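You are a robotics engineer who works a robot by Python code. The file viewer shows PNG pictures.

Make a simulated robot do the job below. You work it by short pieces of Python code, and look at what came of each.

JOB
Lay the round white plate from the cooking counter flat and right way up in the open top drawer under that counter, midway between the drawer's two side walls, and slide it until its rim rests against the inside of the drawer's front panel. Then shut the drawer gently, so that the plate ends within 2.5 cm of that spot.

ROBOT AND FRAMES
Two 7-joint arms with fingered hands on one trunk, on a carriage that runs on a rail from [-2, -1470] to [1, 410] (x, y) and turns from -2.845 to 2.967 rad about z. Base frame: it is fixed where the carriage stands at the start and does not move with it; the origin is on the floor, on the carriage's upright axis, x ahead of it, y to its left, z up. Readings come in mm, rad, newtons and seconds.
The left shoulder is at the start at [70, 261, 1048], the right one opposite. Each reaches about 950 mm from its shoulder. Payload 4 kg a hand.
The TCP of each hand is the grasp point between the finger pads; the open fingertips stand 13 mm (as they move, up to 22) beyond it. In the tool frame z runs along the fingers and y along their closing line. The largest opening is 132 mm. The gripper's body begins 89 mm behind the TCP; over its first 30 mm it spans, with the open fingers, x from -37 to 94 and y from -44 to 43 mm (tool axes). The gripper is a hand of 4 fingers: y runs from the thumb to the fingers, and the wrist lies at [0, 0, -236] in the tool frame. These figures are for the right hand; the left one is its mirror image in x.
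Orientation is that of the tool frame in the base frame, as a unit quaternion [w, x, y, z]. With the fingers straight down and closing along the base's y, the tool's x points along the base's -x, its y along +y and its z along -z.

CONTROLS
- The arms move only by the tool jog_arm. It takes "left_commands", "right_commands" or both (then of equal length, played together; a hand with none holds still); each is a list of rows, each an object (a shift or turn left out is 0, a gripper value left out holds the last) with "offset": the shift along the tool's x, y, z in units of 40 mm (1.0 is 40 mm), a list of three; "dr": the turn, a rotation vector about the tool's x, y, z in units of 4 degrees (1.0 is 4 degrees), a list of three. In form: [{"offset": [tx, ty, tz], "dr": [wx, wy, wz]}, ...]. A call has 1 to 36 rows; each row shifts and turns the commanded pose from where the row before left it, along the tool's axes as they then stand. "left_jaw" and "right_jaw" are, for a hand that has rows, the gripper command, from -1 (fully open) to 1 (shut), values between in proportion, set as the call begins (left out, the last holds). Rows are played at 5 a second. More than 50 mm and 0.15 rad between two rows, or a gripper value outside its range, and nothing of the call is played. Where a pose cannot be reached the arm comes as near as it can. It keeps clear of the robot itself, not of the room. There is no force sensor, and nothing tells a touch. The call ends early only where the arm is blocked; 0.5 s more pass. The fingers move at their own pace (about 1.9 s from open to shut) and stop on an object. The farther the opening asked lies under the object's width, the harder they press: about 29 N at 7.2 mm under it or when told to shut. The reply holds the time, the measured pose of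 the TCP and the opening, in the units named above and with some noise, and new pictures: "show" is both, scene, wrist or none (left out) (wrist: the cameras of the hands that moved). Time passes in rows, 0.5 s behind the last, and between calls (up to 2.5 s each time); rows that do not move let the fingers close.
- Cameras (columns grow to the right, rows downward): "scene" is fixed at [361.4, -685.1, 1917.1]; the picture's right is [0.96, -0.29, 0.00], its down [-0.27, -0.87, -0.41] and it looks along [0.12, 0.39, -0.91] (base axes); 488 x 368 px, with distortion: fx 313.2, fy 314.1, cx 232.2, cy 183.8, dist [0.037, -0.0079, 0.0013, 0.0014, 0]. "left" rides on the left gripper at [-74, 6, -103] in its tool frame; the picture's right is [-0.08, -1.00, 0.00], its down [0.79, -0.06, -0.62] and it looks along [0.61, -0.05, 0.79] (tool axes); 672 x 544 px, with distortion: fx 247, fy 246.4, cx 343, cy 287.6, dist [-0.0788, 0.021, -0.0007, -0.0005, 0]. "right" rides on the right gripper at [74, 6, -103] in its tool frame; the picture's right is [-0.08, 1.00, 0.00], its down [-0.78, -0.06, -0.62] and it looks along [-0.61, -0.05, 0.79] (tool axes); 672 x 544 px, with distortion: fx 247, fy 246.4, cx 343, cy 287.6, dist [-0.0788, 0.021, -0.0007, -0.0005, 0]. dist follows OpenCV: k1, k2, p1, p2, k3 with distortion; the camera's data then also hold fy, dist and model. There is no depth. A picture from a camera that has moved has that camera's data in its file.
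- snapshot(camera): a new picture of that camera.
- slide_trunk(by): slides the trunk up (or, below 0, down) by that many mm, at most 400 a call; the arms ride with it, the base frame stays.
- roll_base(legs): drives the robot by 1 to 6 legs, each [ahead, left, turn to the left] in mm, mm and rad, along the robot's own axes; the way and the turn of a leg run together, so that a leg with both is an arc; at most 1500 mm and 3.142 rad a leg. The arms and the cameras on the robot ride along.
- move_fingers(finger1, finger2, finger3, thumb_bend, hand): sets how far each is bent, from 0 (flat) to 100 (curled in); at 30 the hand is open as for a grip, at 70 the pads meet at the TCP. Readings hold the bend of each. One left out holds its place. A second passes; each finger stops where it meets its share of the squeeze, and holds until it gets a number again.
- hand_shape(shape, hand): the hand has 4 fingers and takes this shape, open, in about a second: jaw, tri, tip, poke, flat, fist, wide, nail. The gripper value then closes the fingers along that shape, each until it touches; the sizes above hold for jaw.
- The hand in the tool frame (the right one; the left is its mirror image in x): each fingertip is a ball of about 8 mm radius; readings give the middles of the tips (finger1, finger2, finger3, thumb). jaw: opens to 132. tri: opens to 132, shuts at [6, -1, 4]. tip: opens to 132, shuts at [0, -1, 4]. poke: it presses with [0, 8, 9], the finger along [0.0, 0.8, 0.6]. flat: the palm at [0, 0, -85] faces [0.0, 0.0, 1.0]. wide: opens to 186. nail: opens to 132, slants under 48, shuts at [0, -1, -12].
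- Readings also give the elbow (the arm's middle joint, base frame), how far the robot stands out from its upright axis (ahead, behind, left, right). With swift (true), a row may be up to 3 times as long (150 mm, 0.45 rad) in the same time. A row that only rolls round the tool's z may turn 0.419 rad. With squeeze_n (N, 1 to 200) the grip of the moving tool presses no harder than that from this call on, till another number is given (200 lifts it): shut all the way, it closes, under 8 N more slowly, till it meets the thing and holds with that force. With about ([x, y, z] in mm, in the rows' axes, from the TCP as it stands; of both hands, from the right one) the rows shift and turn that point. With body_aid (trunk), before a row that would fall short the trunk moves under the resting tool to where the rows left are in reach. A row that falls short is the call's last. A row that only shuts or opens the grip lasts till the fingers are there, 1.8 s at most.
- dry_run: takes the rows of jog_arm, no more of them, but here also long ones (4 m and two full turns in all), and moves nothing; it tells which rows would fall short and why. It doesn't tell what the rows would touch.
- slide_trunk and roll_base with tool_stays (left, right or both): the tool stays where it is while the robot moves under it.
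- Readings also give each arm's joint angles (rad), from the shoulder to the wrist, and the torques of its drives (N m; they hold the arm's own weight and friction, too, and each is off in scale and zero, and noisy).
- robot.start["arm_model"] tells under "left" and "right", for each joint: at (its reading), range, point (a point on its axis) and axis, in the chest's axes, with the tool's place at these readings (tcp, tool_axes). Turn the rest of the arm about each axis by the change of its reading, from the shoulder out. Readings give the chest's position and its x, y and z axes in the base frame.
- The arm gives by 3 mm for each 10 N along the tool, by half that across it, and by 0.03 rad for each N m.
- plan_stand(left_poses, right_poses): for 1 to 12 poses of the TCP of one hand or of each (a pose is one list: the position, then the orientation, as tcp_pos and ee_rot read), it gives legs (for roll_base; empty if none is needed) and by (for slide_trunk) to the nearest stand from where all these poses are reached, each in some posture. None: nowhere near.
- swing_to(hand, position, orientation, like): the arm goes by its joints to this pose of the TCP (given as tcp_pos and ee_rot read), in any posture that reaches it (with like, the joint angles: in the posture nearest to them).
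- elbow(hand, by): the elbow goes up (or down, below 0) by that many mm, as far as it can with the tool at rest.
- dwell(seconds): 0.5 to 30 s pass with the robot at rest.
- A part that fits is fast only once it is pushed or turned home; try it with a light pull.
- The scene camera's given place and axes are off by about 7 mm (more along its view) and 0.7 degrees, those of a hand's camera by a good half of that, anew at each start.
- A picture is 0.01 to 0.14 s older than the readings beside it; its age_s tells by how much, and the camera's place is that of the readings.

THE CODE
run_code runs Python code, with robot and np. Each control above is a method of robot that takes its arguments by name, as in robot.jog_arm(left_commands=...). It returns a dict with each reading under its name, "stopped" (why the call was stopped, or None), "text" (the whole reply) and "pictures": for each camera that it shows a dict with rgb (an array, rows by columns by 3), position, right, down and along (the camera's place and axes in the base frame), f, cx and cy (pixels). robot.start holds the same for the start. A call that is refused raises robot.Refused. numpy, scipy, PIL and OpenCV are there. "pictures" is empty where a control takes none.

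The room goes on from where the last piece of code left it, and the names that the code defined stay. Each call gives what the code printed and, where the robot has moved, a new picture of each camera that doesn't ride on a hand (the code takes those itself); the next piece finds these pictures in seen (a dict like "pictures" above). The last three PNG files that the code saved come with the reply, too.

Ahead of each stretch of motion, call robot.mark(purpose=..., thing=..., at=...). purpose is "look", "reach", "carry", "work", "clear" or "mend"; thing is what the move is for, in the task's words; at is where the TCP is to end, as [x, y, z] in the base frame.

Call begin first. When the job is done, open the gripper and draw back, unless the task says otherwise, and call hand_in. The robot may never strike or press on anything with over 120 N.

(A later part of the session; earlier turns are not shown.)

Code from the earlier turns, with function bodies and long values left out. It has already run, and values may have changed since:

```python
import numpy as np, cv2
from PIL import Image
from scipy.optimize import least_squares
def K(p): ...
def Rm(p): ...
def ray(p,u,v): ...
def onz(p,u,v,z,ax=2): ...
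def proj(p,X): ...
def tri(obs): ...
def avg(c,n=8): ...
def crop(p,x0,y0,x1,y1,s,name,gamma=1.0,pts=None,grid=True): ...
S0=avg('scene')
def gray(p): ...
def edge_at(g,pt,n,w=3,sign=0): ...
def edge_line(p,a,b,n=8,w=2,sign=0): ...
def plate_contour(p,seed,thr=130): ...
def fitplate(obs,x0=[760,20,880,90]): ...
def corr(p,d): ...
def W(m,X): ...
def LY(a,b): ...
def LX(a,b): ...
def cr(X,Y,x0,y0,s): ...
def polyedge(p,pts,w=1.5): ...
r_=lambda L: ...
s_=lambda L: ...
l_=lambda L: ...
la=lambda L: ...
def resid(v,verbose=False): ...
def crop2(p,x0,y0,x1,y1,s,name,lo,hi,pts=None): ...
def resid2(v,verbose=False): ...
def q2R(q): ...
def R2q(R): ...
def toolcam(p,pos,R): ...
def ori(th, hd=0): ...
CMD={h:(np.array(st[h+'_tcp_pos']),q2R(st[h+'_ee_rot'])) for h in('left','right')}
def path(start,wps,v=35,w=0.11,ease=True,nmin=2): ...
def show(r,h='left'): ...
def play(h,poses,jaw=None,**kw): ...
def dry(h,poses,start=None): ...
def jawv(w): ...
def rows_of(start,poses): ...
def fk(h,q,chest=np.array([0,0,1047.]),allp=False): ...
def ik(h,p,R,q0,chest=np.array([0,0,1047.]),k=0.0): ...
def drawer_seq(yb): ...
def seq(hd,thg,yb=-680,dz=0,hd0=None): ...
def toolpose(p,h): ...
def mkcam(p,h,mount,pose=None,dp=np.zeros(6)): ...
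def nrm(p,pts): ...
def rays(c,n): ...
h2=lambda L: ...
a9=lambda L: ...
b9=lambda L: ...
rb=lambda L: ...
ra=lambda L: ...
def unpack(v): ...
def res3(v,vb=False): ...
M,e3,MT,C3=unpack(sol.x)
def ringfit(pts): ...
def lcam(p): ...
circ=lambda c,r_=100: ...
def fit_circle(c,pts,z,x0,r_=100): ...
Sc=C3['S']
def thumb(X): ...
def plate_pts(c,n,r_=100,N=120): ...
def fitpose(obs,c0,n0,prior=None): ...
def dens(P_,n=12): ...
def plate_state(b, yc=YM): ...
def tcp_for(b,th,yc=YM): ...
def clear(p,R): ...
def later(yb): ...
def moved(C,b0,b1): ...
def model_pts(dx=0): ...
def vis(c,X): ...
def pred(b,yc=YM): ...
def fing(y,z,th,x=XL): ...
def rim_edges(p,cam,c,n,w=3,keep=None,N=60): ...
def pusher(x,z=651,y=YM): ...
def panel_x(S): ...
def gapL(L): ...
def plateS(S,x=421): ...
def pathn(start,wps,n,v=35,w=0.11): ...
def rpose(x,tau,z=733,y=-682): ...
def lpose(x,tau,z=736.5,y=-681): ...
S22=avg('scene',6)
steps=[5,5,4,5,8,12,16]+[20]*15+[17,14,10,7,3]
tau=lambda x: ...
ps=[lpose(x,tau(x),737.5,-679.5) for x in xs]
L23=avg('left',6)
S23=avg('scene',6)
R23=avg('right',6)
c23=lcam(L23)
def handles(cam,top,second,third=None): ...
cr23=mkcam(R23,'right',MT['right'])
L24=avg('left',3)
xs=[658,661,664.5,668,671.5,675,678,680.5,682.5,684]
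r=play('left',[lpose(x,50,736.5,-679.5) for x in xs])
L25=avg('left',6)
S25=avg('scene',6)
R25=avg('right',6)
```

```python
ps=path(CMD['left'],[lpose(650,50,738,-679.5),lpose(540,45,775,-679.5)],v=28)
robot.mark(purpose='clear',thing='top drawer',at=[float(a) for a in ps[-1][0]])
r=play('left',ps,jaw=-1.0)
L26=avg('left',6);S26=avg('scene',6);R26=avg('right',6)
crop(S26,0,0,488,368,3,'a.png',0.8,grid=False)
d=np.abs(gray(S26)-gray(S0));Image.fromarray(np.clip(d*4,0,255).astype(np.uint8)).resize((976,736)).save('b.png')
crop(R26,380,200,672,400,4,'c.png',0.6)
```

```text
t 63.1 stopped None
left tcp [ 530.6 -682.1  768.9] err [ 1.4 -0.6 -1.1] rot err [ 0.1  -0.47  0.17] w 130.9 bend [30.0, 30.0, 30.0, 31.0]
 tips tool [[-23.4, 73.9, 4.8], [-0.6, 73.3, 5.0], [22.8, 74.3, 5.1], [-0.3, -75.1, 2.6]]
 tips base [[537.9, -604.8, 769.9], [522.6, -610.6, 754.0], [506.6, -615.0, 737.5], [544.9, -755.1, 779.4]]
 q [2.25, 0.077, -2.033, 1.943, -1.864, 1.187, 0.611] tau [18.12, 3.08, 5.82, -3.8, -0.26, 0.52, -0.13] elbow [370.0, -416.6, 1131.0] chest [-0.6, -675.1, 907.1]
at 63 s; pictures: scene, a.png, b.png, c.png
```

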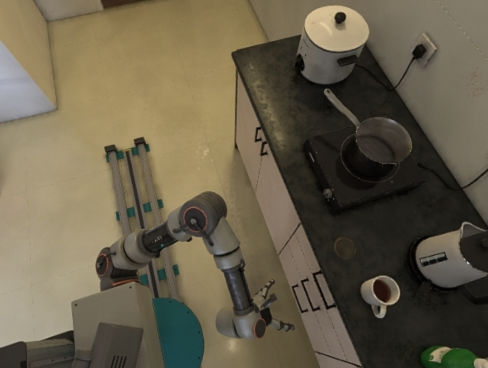

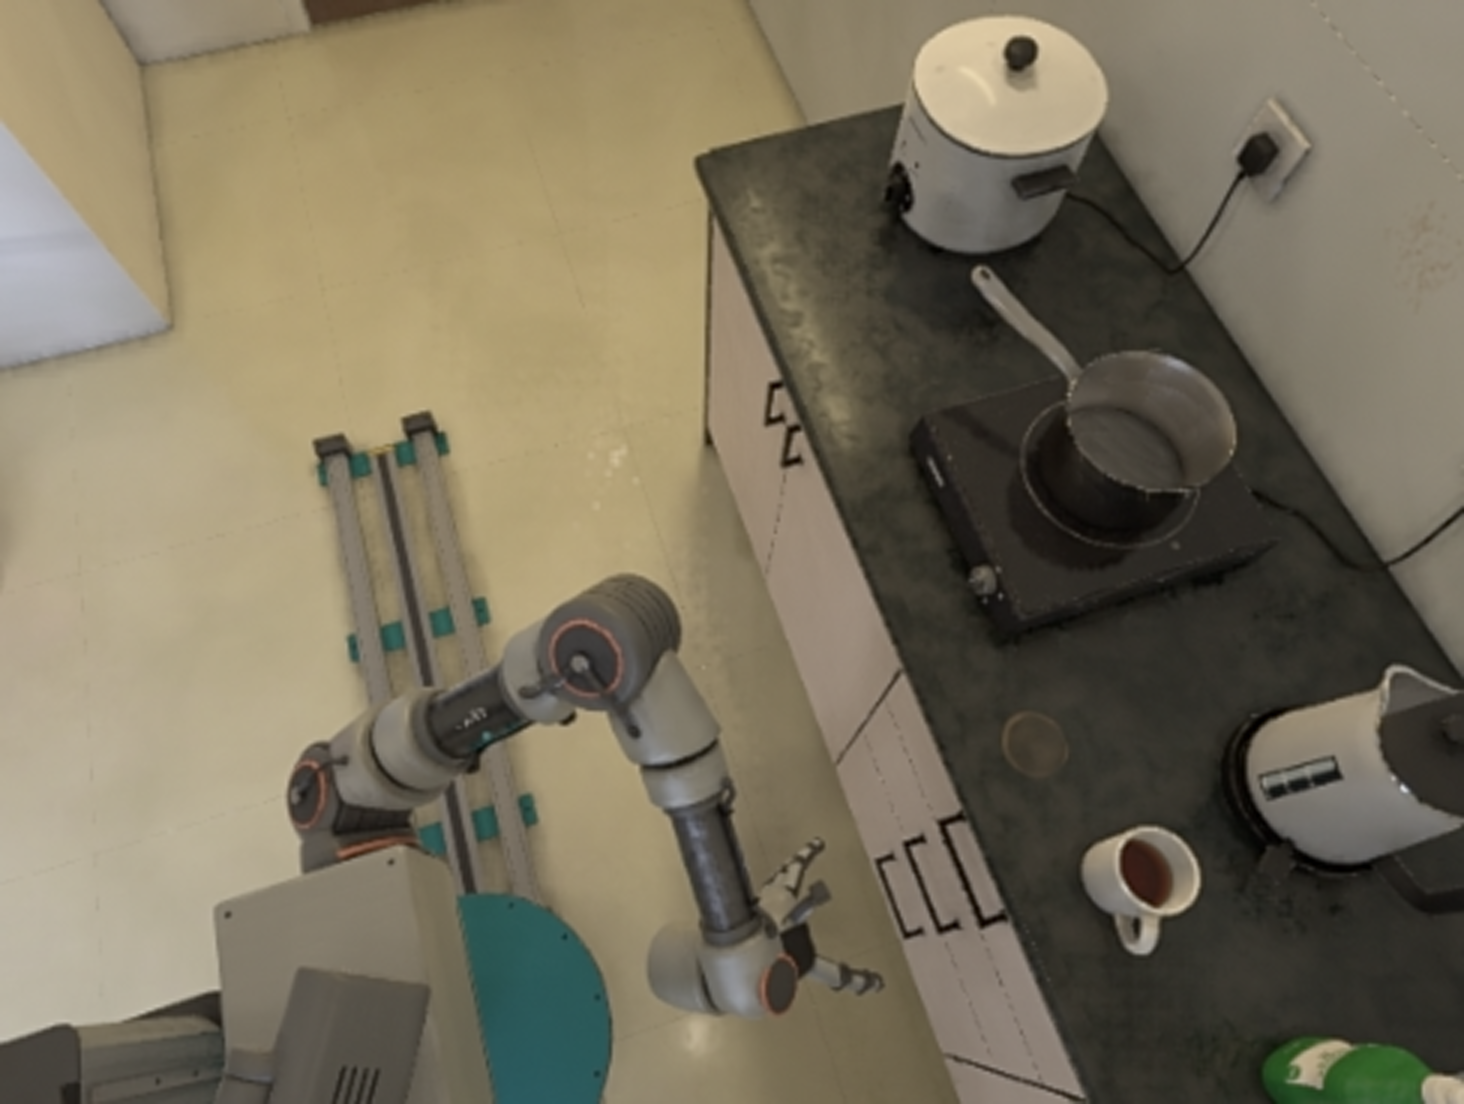

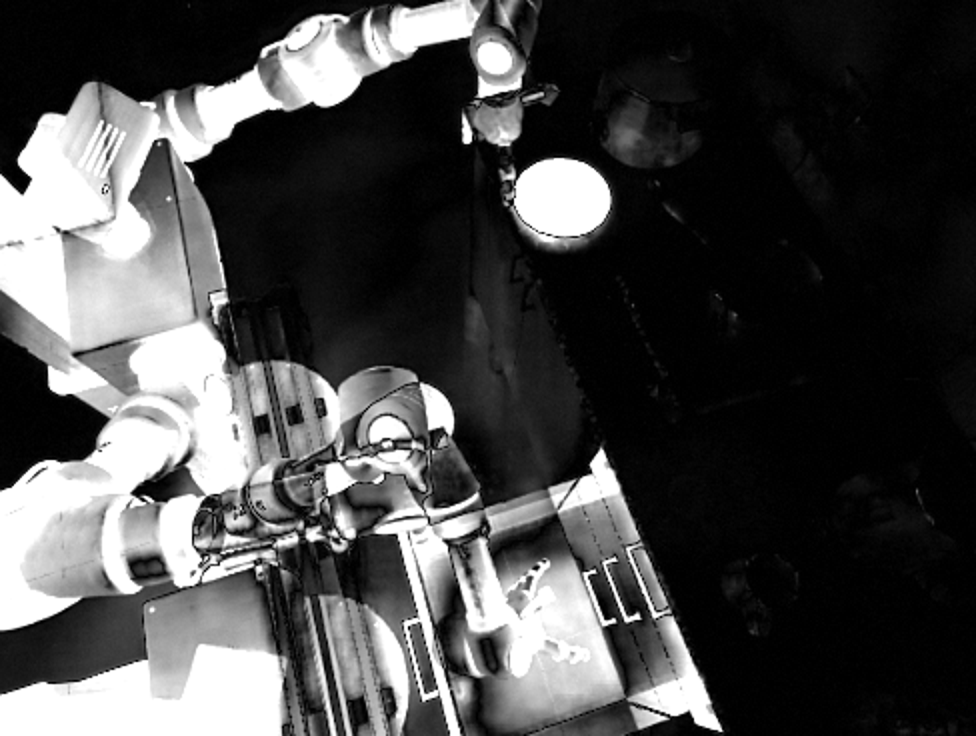

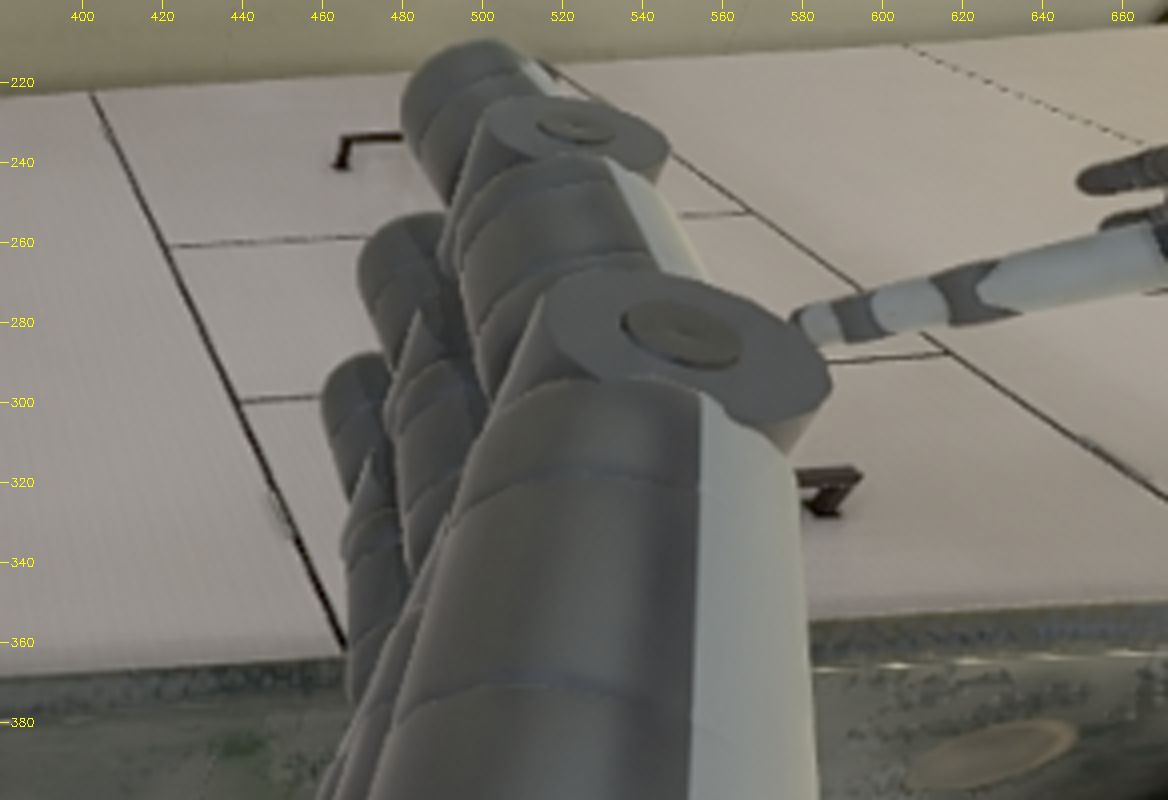

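Request:
hand_in()

```text
Handed in.
```

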